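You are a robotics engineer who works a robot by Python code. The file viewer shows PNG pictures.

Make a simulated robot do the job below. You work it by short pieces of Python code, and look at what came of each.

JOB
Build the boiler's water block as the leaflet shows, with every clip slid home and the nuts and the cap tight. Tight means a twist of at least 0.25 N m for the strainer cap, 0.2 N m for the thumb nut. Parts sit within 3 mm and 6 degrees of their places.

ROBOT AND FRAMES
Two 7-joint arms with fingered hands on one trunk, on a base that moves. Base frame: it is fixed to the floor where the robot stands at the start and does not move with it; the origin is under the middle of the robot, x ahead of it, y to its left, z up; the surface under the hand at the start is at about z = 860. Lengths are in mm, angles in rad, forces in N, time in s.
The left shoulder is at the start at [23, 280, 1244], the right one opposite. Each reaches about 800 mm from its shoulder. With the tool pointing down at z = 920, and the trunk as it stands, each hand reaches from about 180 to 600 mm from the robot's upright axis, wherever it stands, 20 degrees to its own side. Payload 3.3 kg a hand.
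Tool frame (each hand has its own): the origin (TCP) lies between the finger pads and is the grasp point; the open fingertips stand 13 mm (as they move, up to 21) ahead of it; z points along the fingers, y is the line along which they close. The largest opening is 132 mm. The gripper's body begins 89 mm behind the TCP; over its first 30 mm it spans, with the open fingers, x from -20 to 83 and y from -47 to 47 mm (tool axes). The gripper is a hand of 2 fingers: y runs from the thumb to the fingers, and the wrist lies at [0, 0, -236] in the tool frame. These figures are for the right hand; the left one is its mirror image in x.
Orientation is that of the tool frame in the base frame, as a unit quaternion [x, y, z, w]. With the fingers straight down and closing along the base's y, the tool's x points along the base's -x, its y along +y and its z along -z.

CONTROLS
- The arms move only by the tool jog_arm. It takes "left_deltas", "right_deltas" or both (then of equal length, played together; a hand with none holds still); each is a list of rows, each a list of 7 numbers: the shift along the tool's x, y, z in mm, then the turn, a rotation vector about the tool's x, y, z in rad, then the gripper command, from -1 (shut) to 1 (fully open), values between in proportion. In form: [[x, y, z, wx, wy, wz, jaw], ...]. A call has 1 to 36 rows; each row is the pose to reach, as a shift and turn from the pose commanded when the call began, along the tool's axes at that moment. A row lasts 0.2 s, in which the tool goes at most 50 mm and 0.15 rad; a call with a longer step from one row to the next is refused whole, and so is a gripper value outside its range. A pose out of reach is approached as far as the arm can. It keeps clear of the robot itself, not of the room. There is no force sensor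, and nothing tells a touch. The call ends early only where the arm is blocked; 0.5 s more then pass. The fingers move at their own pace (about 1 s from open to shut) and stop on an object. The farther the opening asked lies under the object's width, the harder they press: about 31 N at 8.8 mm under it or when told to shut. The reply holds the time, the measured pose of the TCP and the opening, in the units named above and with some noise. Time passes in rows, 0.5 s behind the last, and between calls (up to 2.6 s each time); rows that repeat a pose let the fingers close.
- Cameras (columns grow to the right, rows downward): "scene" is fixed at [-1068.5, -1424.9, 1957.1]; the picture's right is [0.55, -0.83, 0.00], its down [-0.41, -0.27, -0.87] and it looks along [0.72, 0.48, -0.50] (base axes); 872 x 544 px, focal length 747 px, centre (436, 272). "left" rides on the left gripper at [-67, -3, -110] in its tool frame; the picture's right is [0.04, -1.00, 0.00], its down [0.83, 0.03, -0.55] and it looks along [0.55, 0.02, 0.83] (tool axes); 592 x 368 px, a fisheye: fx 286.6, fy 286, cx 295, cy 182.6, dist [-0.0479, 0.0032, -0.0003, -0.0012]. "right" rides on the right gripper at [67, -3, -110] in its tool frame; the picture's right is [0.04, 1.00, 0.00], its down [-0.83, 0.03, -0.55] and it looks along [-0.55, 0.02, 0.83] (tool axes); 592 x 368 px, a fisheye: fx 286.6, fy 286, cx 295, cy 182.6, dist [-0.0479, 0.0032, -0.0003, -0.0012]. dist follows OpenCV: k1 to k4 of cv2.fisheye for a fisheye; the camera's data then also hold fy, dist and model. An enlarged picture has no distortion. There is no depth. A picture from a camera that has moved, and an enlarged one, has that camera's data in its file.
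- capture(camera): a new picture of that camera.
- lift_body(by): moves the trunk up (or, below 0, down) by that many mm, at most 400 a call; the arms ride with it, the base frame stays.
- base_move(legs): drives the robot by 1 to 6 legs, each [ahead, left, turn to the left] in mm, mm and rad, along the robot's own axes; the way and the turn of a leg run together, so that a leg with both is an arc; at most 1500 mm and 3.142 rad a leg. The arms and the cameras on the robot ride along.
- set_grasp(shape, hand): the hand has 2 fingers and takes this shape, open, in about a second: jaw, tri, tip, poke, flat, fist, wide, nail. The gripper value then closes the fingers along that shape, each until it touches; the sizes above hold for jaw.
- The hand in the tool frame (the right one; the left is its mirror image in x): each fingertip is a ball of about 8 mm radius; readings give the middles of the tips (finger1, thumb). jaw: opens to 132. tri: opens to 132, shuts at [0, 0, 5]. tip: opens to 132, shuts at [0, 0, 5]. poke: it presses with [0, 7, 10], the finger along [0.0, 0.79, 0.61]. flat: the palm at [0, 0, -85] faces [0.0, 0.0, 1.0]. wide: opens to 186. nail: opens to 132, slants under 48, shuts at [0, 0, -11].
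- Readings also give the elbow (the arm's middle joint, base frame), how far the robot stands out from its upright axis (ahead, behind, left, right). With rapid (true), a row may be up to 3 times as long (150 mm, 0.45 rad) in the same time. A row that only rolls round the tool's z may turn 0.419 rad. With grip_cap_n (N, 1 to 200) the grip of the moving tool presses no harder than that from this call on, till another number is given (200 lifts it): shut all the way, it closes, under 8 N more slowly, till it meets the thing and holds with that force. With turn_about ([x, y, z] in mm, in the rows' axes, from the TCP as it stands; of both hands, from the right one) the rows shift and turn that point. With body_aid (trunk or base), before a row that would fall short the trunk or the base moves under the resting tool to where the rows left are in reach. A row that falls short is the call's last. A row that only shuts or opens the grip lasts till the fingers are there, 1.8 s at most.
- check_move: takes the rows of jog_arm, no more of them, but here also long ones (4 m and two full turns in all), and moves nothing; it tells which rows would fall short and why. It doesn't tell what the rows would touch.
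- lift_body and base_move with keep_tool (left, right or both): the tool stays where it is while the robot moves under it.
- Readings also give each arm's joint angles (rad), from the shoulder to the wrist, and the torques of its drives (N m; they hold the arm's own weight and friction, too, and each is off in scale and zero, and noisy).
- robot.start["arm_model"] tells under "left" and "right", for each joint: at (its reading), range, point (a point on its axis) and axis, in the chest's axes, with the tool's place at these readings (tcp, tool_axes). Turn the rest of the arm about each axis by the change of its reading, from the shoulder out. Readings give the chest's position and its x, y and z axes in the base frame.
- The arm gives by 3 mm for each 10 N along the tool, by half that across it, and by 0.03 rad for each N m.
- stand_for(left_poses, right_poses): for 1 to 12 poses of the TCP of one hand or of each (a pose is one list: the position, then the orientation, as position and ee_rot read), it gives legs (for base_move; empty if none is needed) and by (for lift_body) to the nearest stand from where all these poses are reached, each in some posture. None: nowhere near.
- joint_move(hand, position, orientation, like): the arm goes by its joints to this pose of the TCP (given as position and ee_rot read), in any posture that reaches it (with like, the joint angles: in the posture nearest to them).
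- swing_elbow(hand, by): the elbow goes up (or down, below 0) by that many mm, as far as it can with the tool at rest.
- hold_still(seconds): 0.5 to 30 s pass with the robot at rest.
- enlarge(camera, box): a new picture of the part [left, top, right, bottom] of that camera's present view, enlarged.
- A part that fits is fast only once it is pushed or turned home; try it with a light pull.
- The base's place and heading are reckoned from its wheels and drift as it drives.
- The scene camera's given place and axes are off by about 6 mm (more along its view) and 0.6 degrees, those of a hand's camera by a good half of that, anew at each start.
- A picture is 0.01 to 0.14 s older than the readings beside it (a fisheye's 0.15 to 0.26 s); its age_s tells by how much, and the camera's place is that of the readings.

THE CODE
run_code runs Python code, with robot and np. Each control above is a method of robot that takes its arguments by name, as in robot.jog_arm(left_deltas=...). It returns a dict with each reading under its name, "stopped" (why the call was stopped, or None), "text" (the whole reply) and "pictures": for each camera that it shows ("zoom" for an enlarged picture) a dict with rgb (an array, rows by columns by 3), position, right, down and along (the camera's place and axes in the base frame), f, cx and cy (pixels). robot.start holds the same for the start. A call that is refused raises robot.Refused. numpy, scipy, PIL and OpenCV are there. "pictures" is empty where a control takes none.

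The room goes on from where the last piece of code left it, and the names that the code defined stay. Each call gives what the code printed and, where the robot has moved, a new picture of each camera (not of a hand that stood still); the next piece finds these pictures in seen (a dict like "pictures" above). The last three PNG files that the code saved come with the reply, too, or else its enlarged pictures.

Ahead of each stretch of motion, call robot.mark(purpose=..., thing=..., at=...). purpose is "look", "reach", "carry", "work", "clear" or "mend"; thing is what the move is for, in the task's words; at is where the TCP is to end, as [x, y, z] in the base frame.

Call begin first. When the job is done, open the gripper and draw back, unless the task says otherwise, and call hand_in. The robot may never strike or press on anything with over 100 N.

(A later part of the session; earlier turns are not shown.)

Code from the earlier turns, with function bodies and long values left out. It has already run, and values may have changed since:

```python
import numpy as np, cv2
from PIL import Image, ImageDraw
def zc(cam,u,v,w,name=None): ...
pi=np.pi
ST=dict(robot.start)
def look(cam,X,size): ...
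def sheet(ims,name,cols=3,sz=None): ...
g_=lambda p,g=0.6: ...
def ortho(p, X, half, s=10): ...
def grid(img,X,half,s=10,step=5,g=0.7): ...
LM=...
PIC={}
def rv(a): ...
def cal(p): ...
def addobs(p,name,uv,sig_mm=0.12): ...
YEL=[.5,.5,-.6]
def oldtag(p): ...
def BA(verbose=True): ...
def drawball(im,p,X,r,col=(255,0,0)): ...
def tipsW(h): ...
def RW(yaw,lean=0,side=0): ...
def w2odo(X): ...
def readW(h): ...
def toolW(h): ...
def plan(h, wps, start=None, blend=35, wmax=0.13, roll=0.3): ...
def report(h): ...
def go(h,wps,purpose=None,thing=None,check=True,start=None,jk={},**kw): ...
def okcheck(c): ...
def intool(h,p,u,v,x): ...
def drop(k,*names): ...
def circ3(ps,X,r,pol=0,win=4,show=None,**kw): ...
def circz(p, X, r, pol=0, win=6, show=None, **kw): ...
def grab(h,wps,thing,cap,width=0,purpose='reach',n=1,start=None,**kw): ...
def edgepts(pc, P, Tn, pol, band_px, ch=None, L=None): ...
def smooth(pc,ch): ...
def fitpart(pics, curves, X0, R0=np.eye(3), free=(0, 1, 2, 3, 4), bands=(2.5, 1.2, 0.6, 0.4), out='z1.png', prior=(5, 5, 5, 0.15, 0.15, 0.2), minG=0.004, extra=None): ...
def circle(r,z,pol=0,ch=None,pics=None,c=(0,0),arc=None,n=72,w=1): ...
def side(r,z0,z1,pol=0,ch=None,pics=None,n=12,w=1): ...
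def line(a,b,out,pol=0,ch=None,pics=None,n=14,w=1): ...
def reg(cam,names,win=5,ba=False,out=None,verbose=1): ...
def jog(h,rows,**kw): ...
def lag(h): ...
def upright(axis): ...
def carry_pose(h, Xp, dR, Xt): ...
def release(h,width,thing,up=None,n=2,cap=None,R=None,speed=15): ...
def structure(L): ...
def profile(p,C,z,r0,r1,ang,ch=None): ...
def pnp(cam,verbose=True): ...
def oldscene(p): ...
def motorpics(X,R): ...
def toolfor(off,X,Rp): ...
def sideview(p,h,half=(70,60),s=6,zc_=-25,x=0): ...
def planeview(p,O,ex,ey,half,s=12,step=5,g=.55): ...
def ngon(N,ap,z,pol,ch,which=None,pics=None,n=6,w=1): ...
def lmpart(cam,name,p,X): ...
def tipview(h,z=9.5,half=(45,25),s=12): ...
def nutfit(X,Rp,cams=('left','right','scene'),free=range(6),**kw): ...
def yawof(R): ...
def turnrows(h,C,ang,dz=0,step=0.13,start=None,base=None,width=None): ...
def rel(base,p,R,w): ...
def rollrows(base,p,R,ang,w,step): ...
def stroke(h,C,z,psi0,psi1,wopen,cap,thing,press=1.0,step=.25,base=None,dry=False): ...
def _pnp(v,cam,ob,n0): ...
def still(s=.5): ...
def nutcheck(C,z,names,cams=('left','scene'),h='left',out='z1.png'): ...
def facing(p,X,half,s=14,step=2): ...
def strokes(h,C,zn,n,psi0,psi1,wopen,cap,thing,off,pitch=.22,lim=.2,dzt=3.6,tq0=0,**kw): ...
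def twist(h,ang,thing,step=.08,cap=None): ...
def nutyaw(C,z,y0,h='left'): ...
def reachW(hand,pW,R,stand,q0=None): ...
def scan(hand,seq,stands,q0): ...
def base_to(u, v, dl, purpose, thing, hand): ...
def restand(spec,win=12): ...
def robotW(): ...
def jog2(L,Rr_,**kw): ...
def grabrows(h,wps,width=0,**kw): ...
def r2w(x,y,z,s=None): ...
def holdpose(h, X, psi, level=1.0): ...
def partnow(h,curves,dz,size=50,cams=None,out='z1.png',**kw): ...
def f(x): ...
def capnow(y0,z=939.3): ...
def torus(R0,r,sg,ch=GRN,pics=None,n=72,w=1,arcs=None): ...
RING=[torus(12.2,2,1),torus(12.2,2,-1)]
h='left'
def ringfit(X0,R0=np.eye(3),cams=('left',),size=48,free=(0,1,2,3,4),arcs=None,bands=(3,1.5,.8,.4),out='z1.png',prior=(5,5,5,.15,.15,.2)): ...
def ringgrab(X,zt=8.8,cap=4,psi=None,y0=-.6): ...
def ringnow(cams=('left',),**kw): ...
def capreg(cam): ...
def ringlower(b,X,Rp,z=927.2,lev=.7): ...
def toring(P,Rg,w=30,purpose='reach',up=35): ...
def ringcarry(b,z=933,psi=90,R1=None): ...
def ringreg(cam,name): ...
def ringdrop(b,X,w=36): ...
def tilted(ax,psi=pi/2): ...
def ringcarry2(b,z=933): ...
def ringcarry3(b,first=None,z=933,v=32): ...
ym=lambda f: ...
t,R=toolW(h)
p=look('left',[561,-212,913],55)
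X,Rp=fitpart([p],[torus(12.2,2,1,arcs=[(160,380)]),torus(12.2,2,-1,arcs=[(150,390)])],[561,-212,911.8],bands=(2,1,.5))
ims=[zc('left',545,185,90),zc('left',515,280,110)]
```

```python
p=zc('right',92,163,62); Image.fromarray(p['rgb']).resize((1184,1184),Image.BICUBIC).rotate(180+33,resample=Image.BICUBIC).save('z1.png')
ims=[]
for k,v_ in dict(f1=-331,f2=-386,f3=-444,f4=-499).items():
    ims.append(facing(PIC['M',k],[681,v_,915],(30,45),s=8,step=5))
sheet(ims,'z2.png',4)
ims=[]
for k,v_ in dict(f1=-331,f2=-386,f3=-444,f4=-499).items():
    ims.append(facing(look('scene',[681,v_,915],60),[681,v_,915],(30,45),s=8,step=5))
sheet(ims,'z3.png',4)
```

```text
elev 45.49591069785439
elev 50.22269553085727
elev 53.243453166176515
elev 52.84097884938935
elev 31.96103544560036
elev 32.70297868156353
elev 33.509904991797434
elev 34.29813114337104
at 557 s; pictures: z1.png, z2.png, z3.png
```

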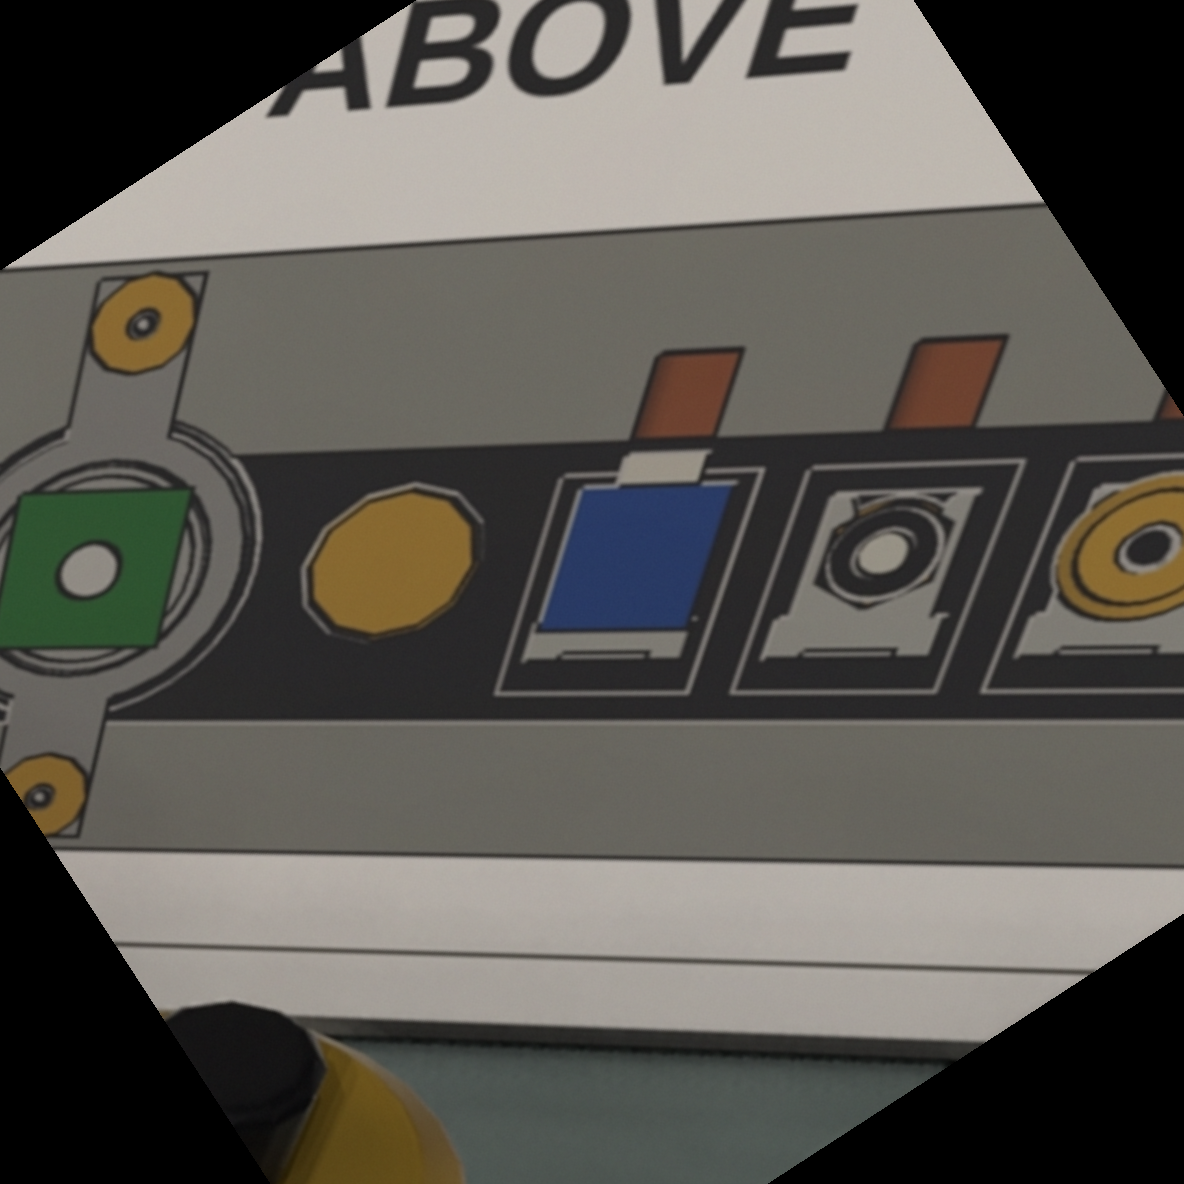

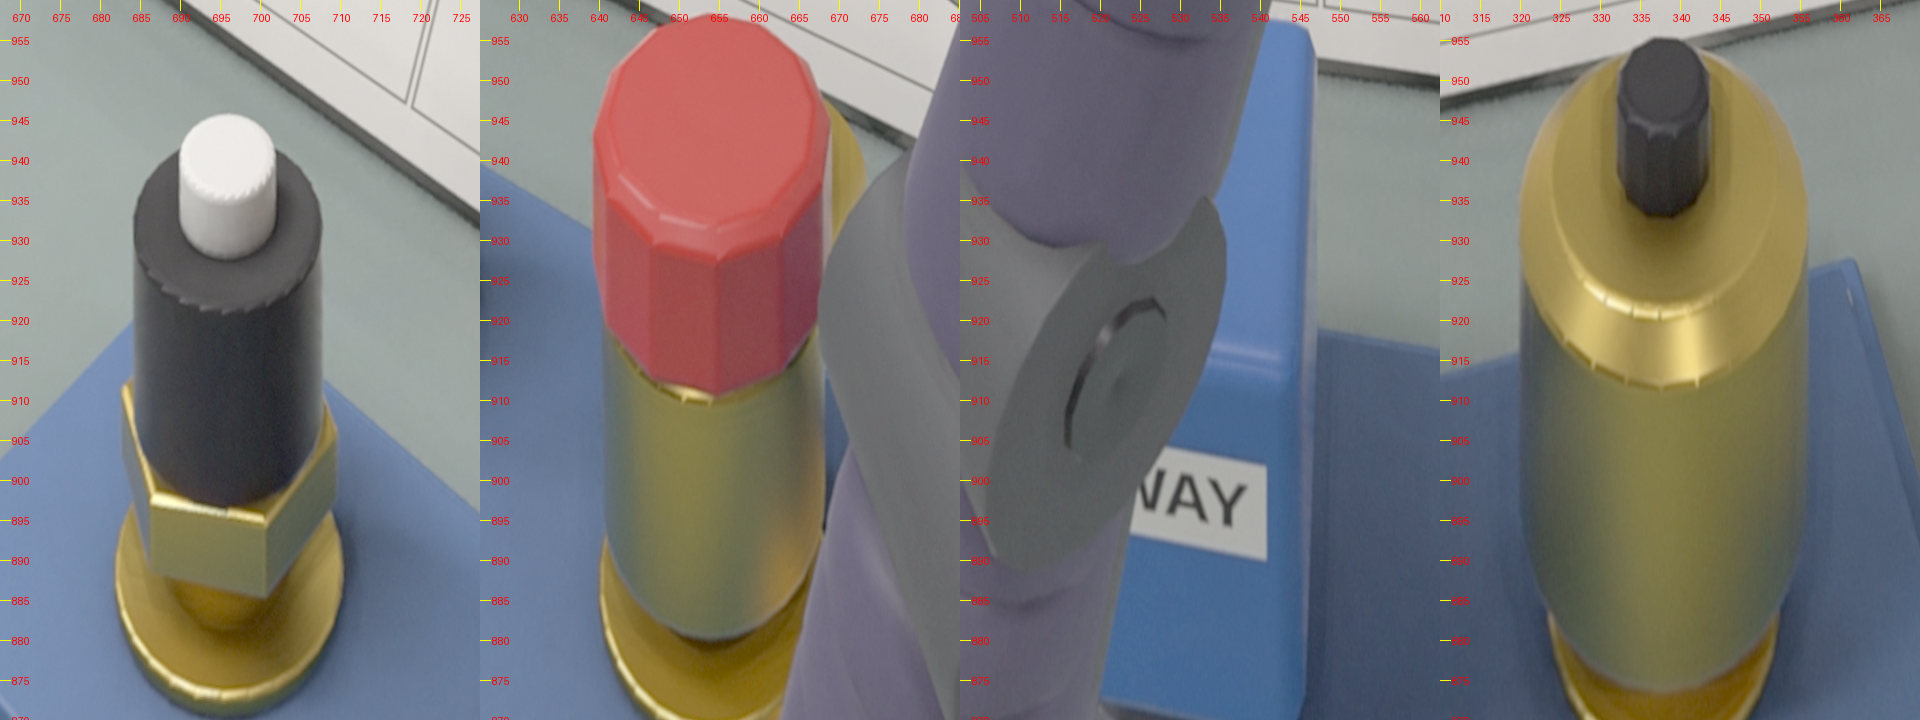

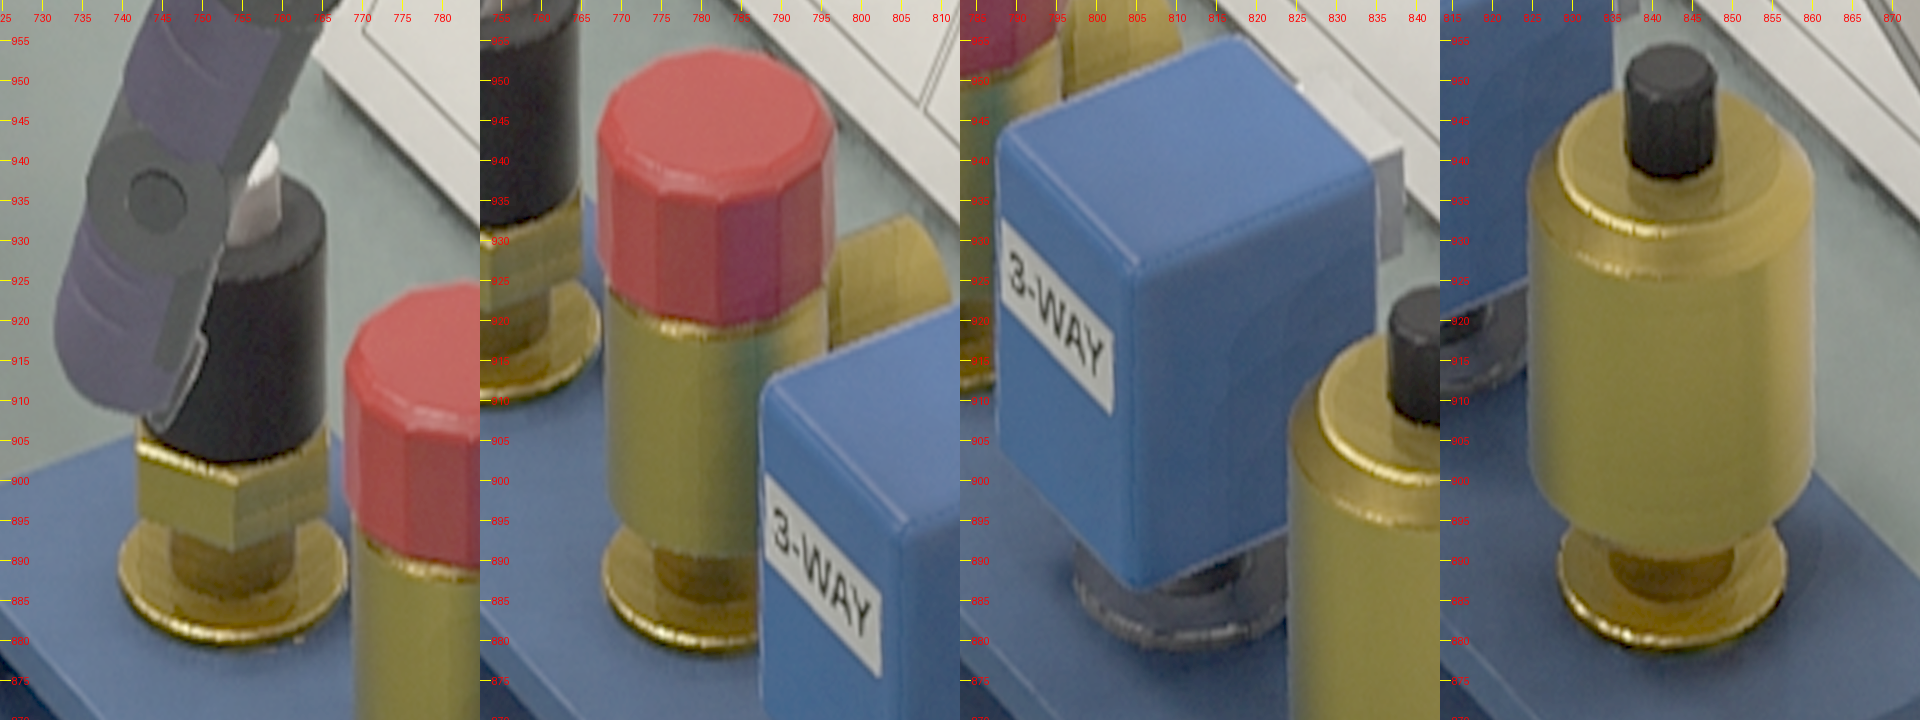

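```python
seq=[('f4h',[681,-499,1000],pi/2),('f4',[681,-499,935],pi/2),('f3',[684,-444,940],pi/2),('f1',[681,-331,935],pi/2),('f1h',[681,-331,1010],pi/2),('b1h',[564,-50,1030],pi/2),('b1',[564,-50,965],pi/2),('b4',[561,-212,965],pi/2),('c4',[574,-650,878],pi/2+.6),('c4b',[505,-212,935],pi/2)]
scan('right',seq,[(225,-60,0,35),(240,-70,0,35),(250,-80,0,35),(255,-95,.05,35),(260,-100,.1,35),(250,-50,-.1,35),(250,-20,-.2,35)],ST['right_joint angles'])
print(robotW(),[k for k in PIC])
```

```text
(225, -60, 0, 35) f4h:0(e1.19 w-1.15 r-1.1) f4:0(e1.15 w-1.02 r-1.0) f3:0(e1.25 w-1.05 r-0.9) f1:0(e1.34 w-1.09 r-0.6) f1h:0(e1.39 w-1.21 r-0.6) b1h:0(e1.41 w-1.28 r0.1) b1:0(e1.39 w-1.20 r0.1) b4:0(e1.93 w-1.20 r0.0) c4:0(e1.14 w-0.93 r-2.0) c4b:0(e2.14 w-1.18 r0.2)
(240, -70, 0, 35) f4h:0(e1.32 w-1.16 r-1.0) f4:0(e1.28 w-1.03 r-1.0) f3:0(e1.37 w-1.06 r-0.8) f1:0(e1.44 w-1.09 r-0.5) f1h:0(e1.49 w-1.21 r-0.5) b1h:0(e1.45 w-1.27 r0.2) b1:0(e1.42 w-1.19 r0.2) b4:0(e1.98 w-1.19 r0.1) c4:0(e1.27 w-0.95 r-2.0) c4b:0(e2.18 w-1.17 r0.3)
(250, -80, 0, 35) f4h:0(e1.41 w-1.17 r-0.9) f4:0(e1.37 w-1.04 r-0.9) f3:0(e1.45 w-1.06 r-0.8) f1:0(e1.50 w-1.09 r-0.5) f1h:0(e1.56 w-1.21 r-0.5) b1h:0(e1.45 w-1.26 r0.2) b1:0(e1.42 w-1.18 r0.2) b4:0(e2.01 w-1.18 r0.2) c4:0(e1.36 w-0.97 r-2.0) c4b:0(e2.20 w-1.16 r0.4)
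(255, -95, 0.05, 35) f4h:0(e1.55 w-1.20 r-0.9) f4:0(e1.51 w-1.06 r-0.8) f3:0(e1.58 w-1.08 r-0.7) f1:0(e1.61 w-1.09 r-0.4) f1h:0(e1.66 w-1.21 r-0.4) b1h:0(e1.47 w-1.25 r0.3) b1:0(e1.44 w-1.17 r0.3) b4:0(e2.06 w-1.18 r0.3) c4:0(e1.50 w-1.02 r-1.9) c4b:0(e2.23 w-1.14 r0.5)
(260, -100, 0.1, 35) f4h:0(e1.66 w-1.25 r-0.8) f4:0(e1.62 w-1.09 r-0.8) f3:0(e1.69 w-1.10 r-0.6) f1:0(e1.71 w-1.10 r-0.3) f1h:0(e1.77 w-1.22 r-0.3) b1h:0(e1.54 w-1.24 r0.3) b1:0(e1.51 w-1.16 r0.3) b4:0(e2.13 w-1.16 r0.4) c4:0(e1.57 w-1.08 r-1.9) c4b:0(e2.30 w-0.90 r0.6)
(250, -50, -0.1, 35) f4h:0(e1.15 w-1.12 r-1.1) f4:0(e1.10 w-1.00 r-1.1) f3:0(e1.21 w-1.04 r-0.9) f1:0(e1.32 w-1.08 r-0.6) f1h:0(e1.37 w-1.20 r-0.6) b1h:0(e1.44 w-1.28 r0.1) b1:0(e1.42 w-1.20 r0.1) b4:0(e1.93 w-1.19 r0.0) c4:0(e1.08 w-0.90 r-2.0) c4b:0(e2.15 w-1.19 r0.2)
(250, -20, -0.2, 35) f4h:0(e0.73 w-1.11 r-1.3) f4:0(e0.66 w-1.01 r-1.2) f3:0(e0.84 w-1.10 r-1.1) f1:0(e1.04 w-1.18 r-0.9) f1h:0(e1.09 w-1.31 r-0.9) b1h:0(e1.39 w-1.41 r-0.1) b1:0(e1.37 w-1.32 r-0.1) b4:0(e1.82 w-1.32 r-0.2) c4:0(e0.52 w-0.95 r-2.2) c4b:0(e2.05 w-1.42 r-0.0)
(np.float64(249.29423672333627), np.float64(-152.317849784887), np.float64(-0.14049076537910968), 49.5) [('left', 1, 'sNL'), ('left', 1, 'sFL'), ('left', 1, 'tS1'), ('left', 1, 'studN'), ('left', 1, 'studF'), ('left', 1, 'shaft'), ('left', 1, 'imp'), ('left', 1, 'brass'), ('right', 1, 'sNR'), ('right', 1, 'sFR'), ('right', 1, 'sNL'), ('right', 1, 'rS1'), ('right', 1, 'tS2'), ('right', 1, 'studN'), ('right', 1, 'studF'), ('right', 1, 'brass'), ('scene', 1, 'sNR'), ('scene', 1, 'sFR'), ('scene', 1, 'sNL'), ('scene', 1, 'tS1'), ('scene', 1, 'tS2'), ('scene', 1, 'rS1'), ('scene', 1, 'studF'), ('scene', 1, 'shaft'), ('tip', 'left', 'left', 0), ('tip', 'left', 'left', 1), ('tip', 'right', 'left', 1), ('tip', 'right',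 'right', 0), ('tip', 'right', 'right', 1), ('tip', 'left', 'right', 0), ('left', 1, 'red'), ('left', 1, 'g1'), ('left', 1, 'g2'), ('left', 1, 'g3'), ('left', 1, 'g4'), ('left', 1, 'nut1'), ('left', 1, 'motor'), ('E', 'left', 's1'), ('E', 'left', 's2'), ('E', 'left', 'brassin'), ('E', 'left', 'nut2'), ('E', 'left', 'clip1'), ('E', 'left', 'clip2'), ('E', 'left', 'clip3'), ('E', 'right', 'turb'), ('E', 'right', 'cap'), ('E', 'right', 'clip4'), ('E', 'right', 'f1'), ('E', 'right', 'f2'), ('E', 'right', 'f3'), ('E', 'right', 'f4'), ('E', 'right', 'str'), ('E', 'right', 'nut2'), ('E2', 'clip2'), ('E2', 'str'), ('E3', 'clip1'), ('F', 'clip2'), ('F', 'clip3'), ('F', 'g1'), ('F', 'g2'), ('F', 'f1'), ('G', 'g1'), ('G', 'g2'), ('G', 'g3'), ('G', 'f1'), ('G', 'f2'), ('G', 'f3'), ('G', 'f4'), ('G', 'clip1'), ('G', 'clip2'), ('G', 'clip3'), ('H', 'g4'), ('H', 'g3'), ('H', 'g2'), ('I', 's1'), ('I', 's2'), ('J', 's1'), ('J', 's2'), ('K', 'g5'), ('K', 'clip1'), ('K', 'clip2'), ('K', 'clip3'), ('L', 'g6'), ('M', 'g6'), ('M', 'clip2'), ('M', 'clip3'), ('M', 'f1'), ('M', 'f2'), ('M', 'f3'), ('M', 'f4'), ('N', 'clip2')]
at 557 s; pictures: none, as the robot has not moved
```

```python
ks=[('N','clip2'),('M','clip2'),('E2','clip2'),('K','clip2'),('F','clip2'),('E3','clip1'),('K','clip1'),('E','right','clip4')]
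sheet([g_(PIC[k],.8) for k in ks[:6]],'z1.png',3)
for k in ks: print(k,cal(PIC[k])['position'])
ims=[grid(ortho(cal(PIC[k]),[818,272,859.6],35,s=9),[818,272,859.6],35,s=9) for k in ks[:5]]
sheet(ims,'z2.png',3)
```

```text
('N', 'clip2') [ 660.81  332.69 1002.97]
('M', 'clip2') [ 702.56  411.67 1001.46]
('E2', 'clip2') [ 970.75  126.53 1021.38]
('K', 'clip2') [ 575.5   327.1  1108.99]
('F', 'clip2') [ 715.35  308.36 1093.36]
('E3', 'clip1') [ 883.06   72.4  1031.03]
('K', 'clip1') [ 575.5   327.1  1108.99]
('E', 'right', 'clip4') [ 434.14 -329.67 1227.51]
at 557 s; pictures: z1.png, z2.png
```

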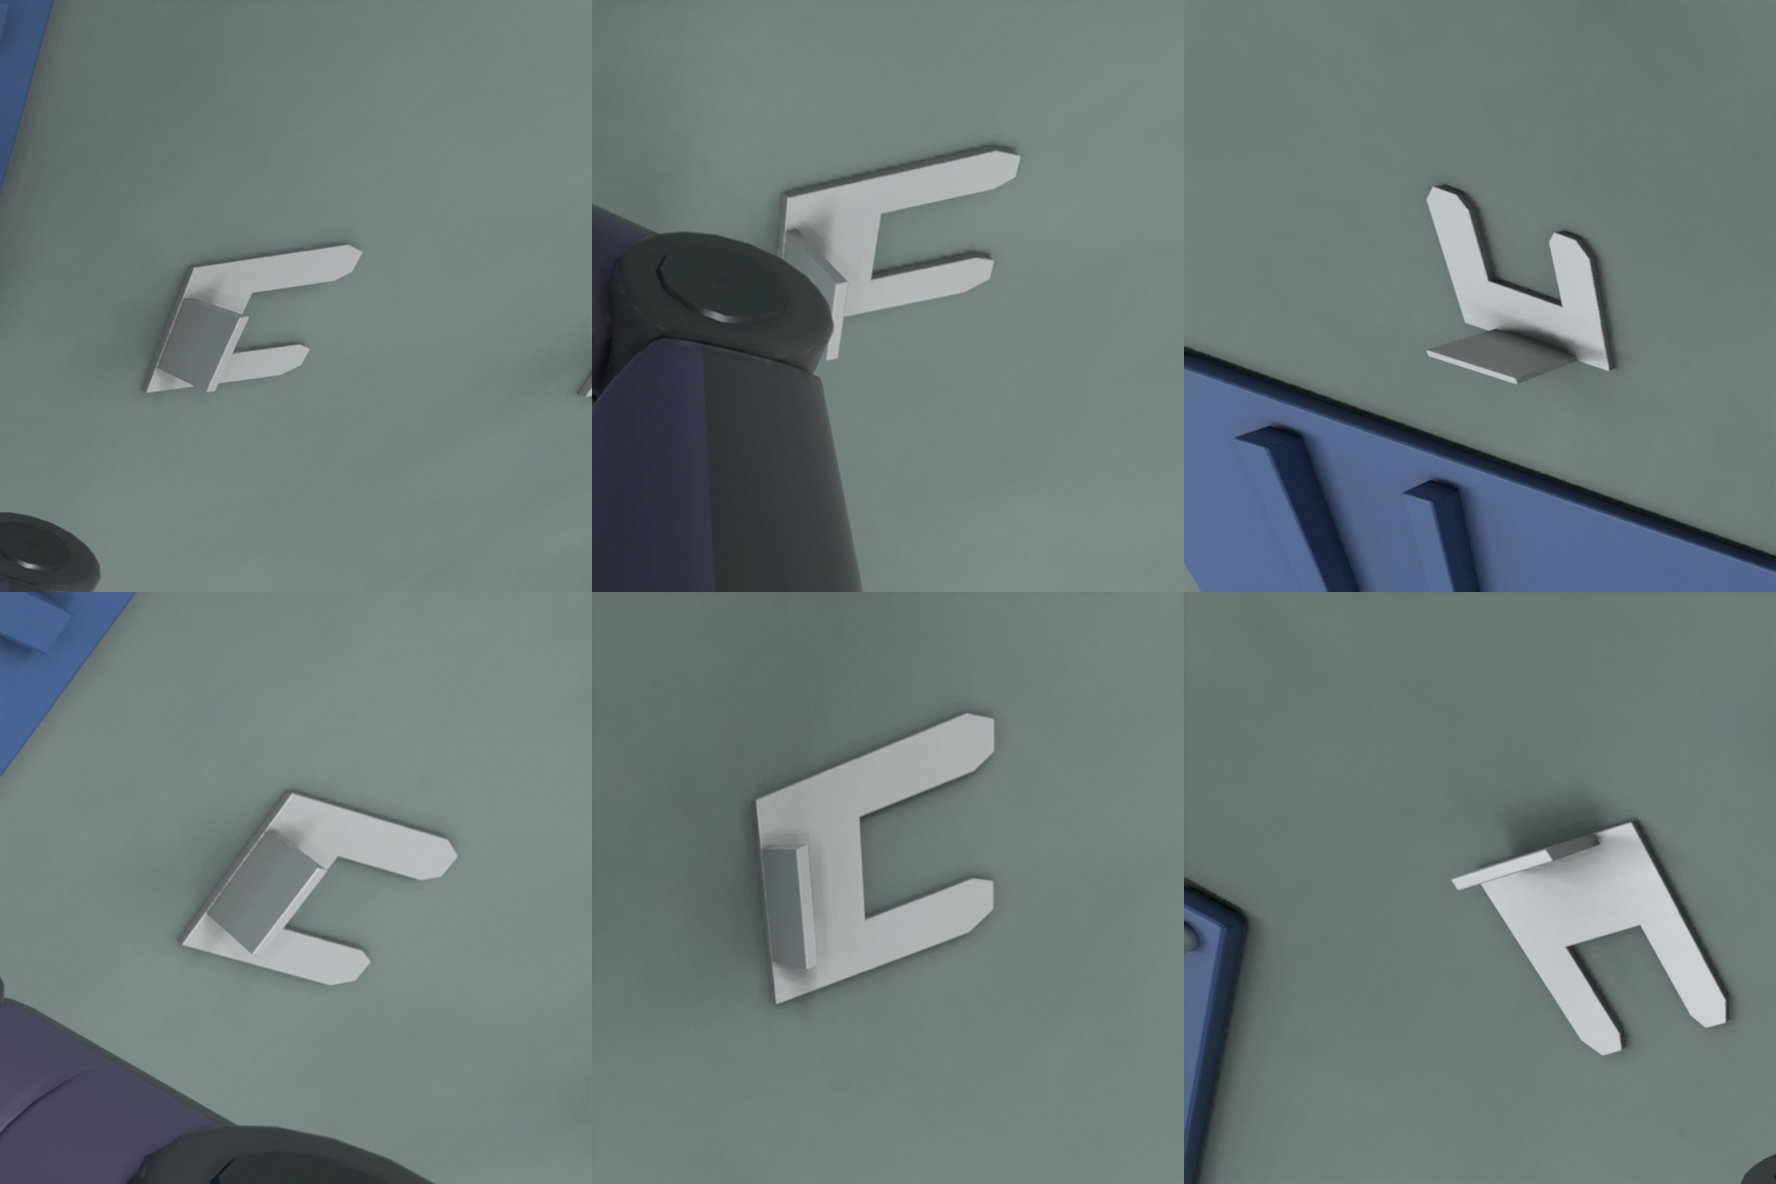

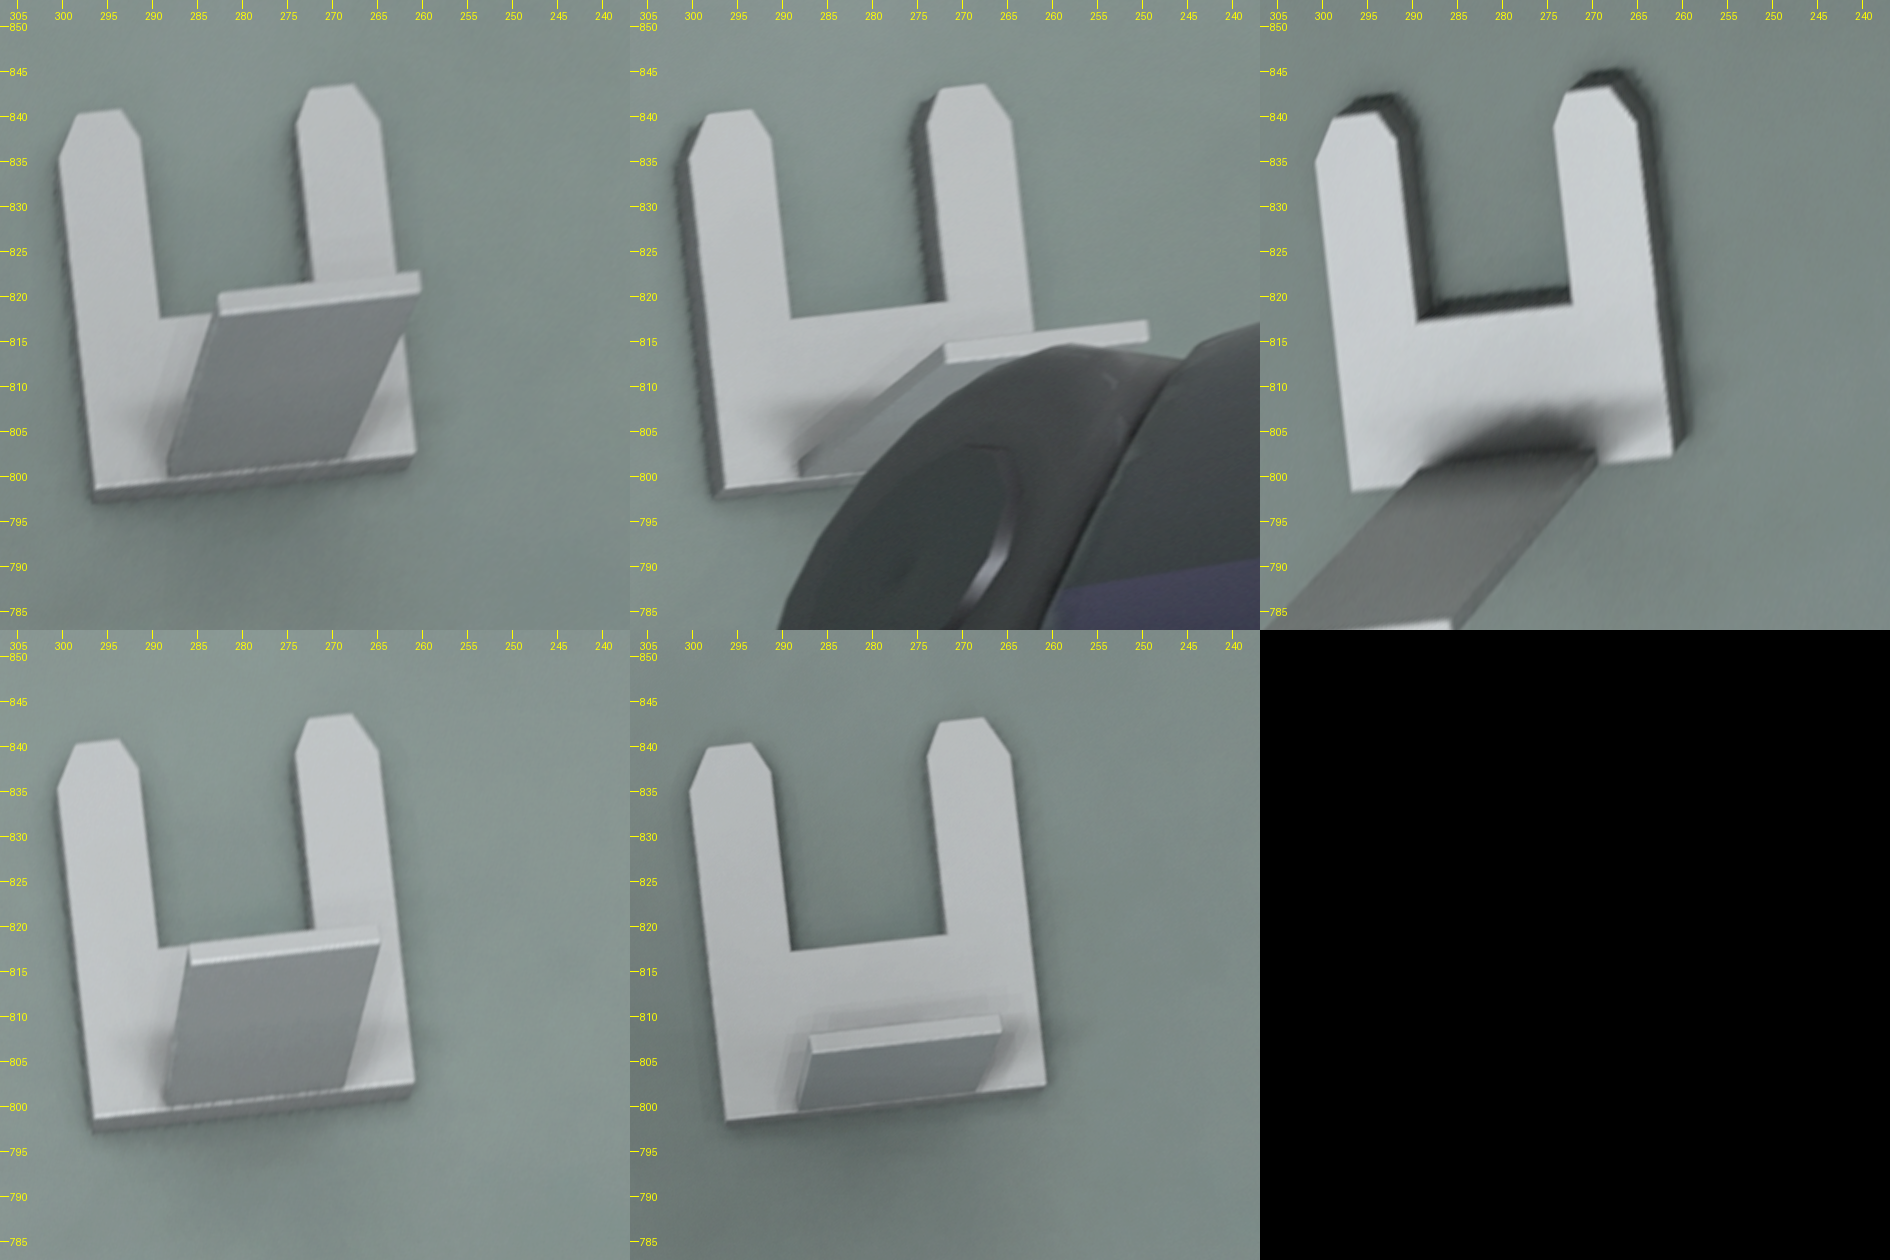

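```python
def leanback(psi,tilt):
    # hand with yaw psi whose wrist leans toward its camera side (left hand) by tilt
    return tilted([np.cos(psi)*np.sin(tilt),np.sin(psi)*np.sin(tilt),np.cos(tilt)],psi)
h='left'; t,R=toolW(h); Rk=leanback(np.radians(32),.12)
go(h,[(t+[0,0,40],None,None,25),([660,-120,995],RW(np.radians(65)),47,40),([750,-75,1015],Rk,None,35)],'clear','green O-ring',blend=[20,40])
base_to(252,-85,.02,'reach','fitting','right')
restand({'left':['sFL','sFR','sNR','studF','studN'],'right':['sNR','sFR','rS1']})
```

```text
12 rows; aim [ 750.  -75. 1015.]
left at [ 751.42  -76.28 1017.6 ] yaw 0.562 z axis [-101.  -57. -993.] width 47.6 tips [[-0.2, 30.4, -10.7], [-0.3, -31.9, -10.6]] q [1.911, -0.031, -2.36, 0.976, -1.018, 0.82, -1.349] tq [15.53, 0.51, 3.46, -3.52, -0.04, -0.08, 0.12] t 560.8
leg [-1.35 67.43  0.16] robot at [252.6  -78.85   0.  ] heading 0.016509234620890247 chest 1287.9
left at [ 735.6    73.37 1016.7 ] yaw 0.725 z axis [ -92.  -74. -993.] width 47.6 tips [[-0.2, 30.4, -10.7], [-0.3, -31.9, -10.6]] q [1.911, -0.031, -2.36, 0.976, -1.018, 0.82, -1.349] tq [15.48, 0.71, 3.59, -4.1, 0.08, -0.09, 0.0] t 562.8
right at [ 615.75 -291.57 1011.8 ] yaw 0.967 z axis [    4.    10. -1000.] width 55.9 tips [[0.8, 36.6, 4.4], [-0.9, -37.9, 4.9]] q [1.969, 0.496, -2.002, 1.99, -1.208, 0.208, 0.513] tq [12.82, -0.23, 4.36, -1.46, 0.0, -0.04, 0.03] t 562.8
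left sFL [-0.86 -0.33] r2.37 q0.00  | left sFR [ 0.36 -0.26] r2.18 q0.04  | left sNR [-6.91  6.87] r2.43 q0.10 DROPPED | left studF [-2.12  3.93] r2.00 q0.30 DROPPED | left studN [10.7   2.78] r2.00 q0.22 DROPPED | right sNR [-0.29 -0.21] r2.38 q0.00  | right sFR [-0.49  0.04] r2.36 q0.00  | right rS1 [-0.46  0.15] r1.63 q0.00  | 
drift [ 0.32 -2.25 11.79  0.  ] rms 0.11
pnp left [-0.02 -0.    0.01 -0.06  0.05 -1.76] {'sFL': 0.0, 'sFR': 0.0}
pnp right [-0.01 -0.2   0.36 -0.03 -0.04 -0.63] {'sNR': 0.0, 'sFR': 0.2, 'rS1': 0.2}
at 563 s; pictures: scene, right, left, z1.png
```

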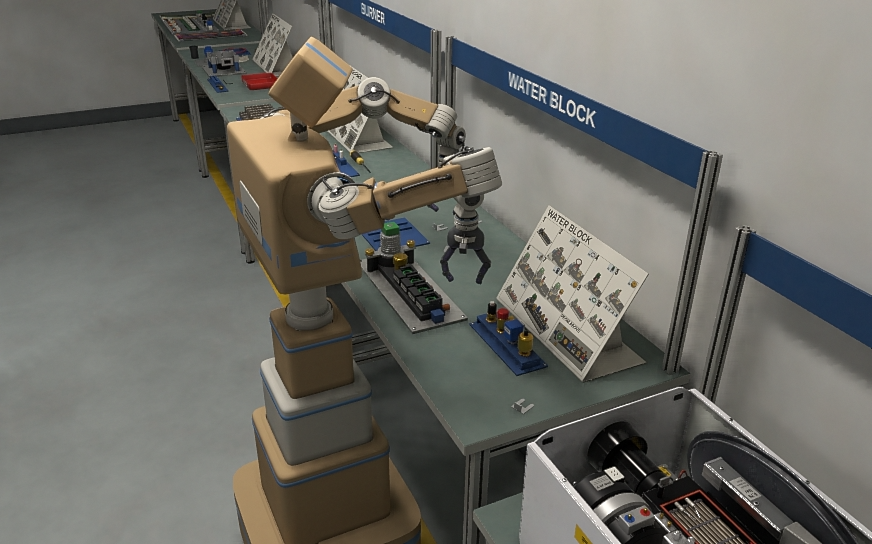

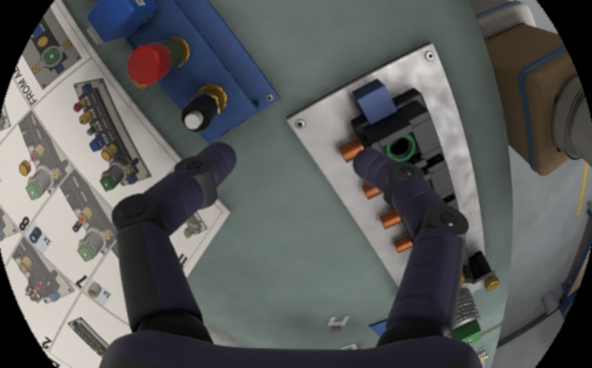

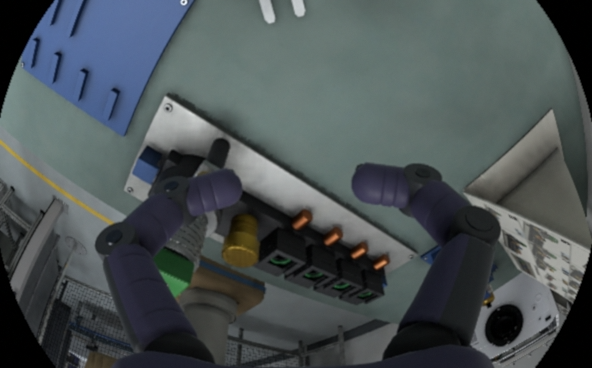

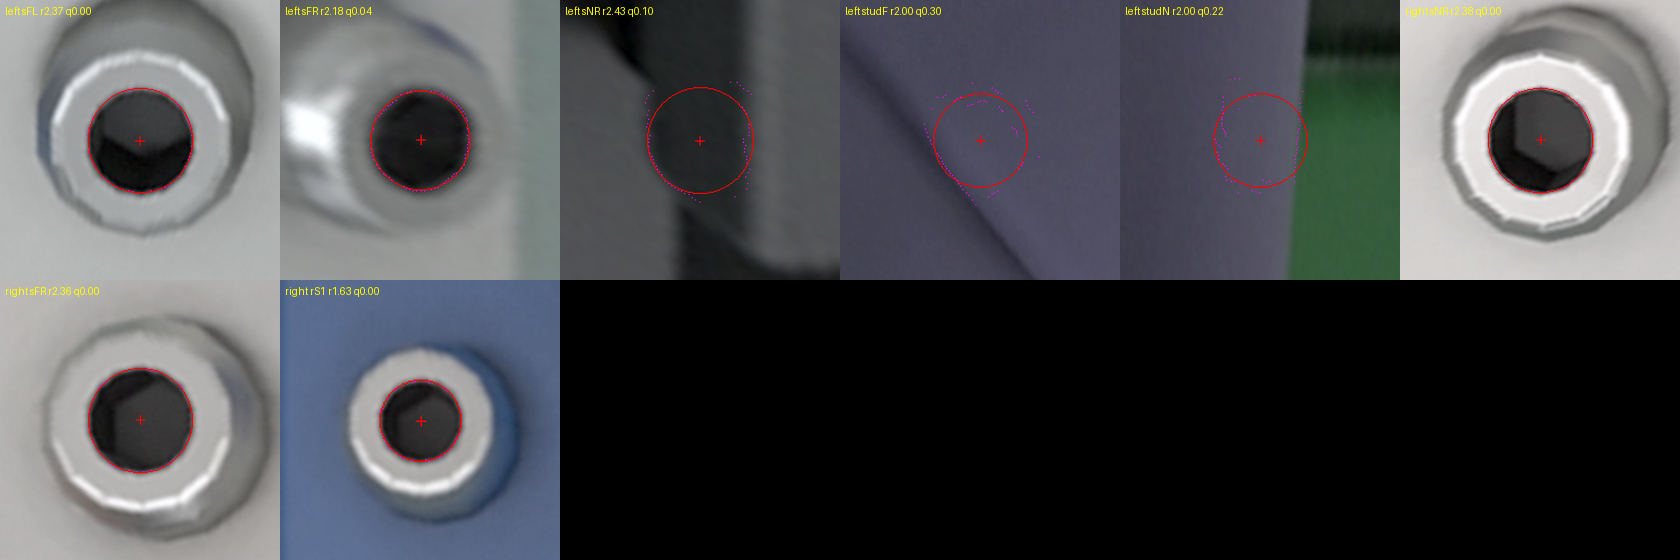

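```python
FV=dict(f1=-331,f2=-386,f3=-444,f4=-499)
for k in('f1','f2'): PIC['O',k]=look('right',[681,FV[k],915],85)
for k in FV: PIC['S',k]=look('scene',[681,FV[k],915],60)
sheet([g_(PIC['O','f1']),g_(PIC['O','f2']),g_(PIC['M','f1']),g_(PIC['M','f2']),g_(PIC['E','right','f3']),g_(PIC['E','right','f2'])],'z2.png',3)
ps=[PIC['O','f1'],PIC['M','f1'],PIC['G','f1'],PIC['S','f1']]
print('nub'); fitpart(ps,[circle(6,0,-1,None,arc='far')],[681,-331,941],free=(0,1,2),out=None)
print('flange'); fitpart(ps,[circle(14.2,0,-1,YEL,arc='near')],[681,-331,887.5],free=(0,1,2),out=None)
print('side'); fitpart(ps,[side(11.8,-12,0,1,None)],[681,-331,928],free=(0,1),out='z1.png')
```

```text
nub
part at [ 681.18 -328.78  939.06] axis [   0.    0. 1000.] yaw 0.000 sd [0.06 0.05 0.08] n 144 med res 0.36
flange
part at [ 681.1  -328.99  887.73] axis [   0.    0. 1000.] yaw 0.000 sd [0.06 0.05 0.11] n 144 med res 0.35
side
part at [ 681.02 -328.93  928.  ] axis [   0.    0. 1000.] yaw 0.000 sd [0.06 0.05] n 95 med res 0.41
at 563 s; pictures: z2.png, z1.png
```

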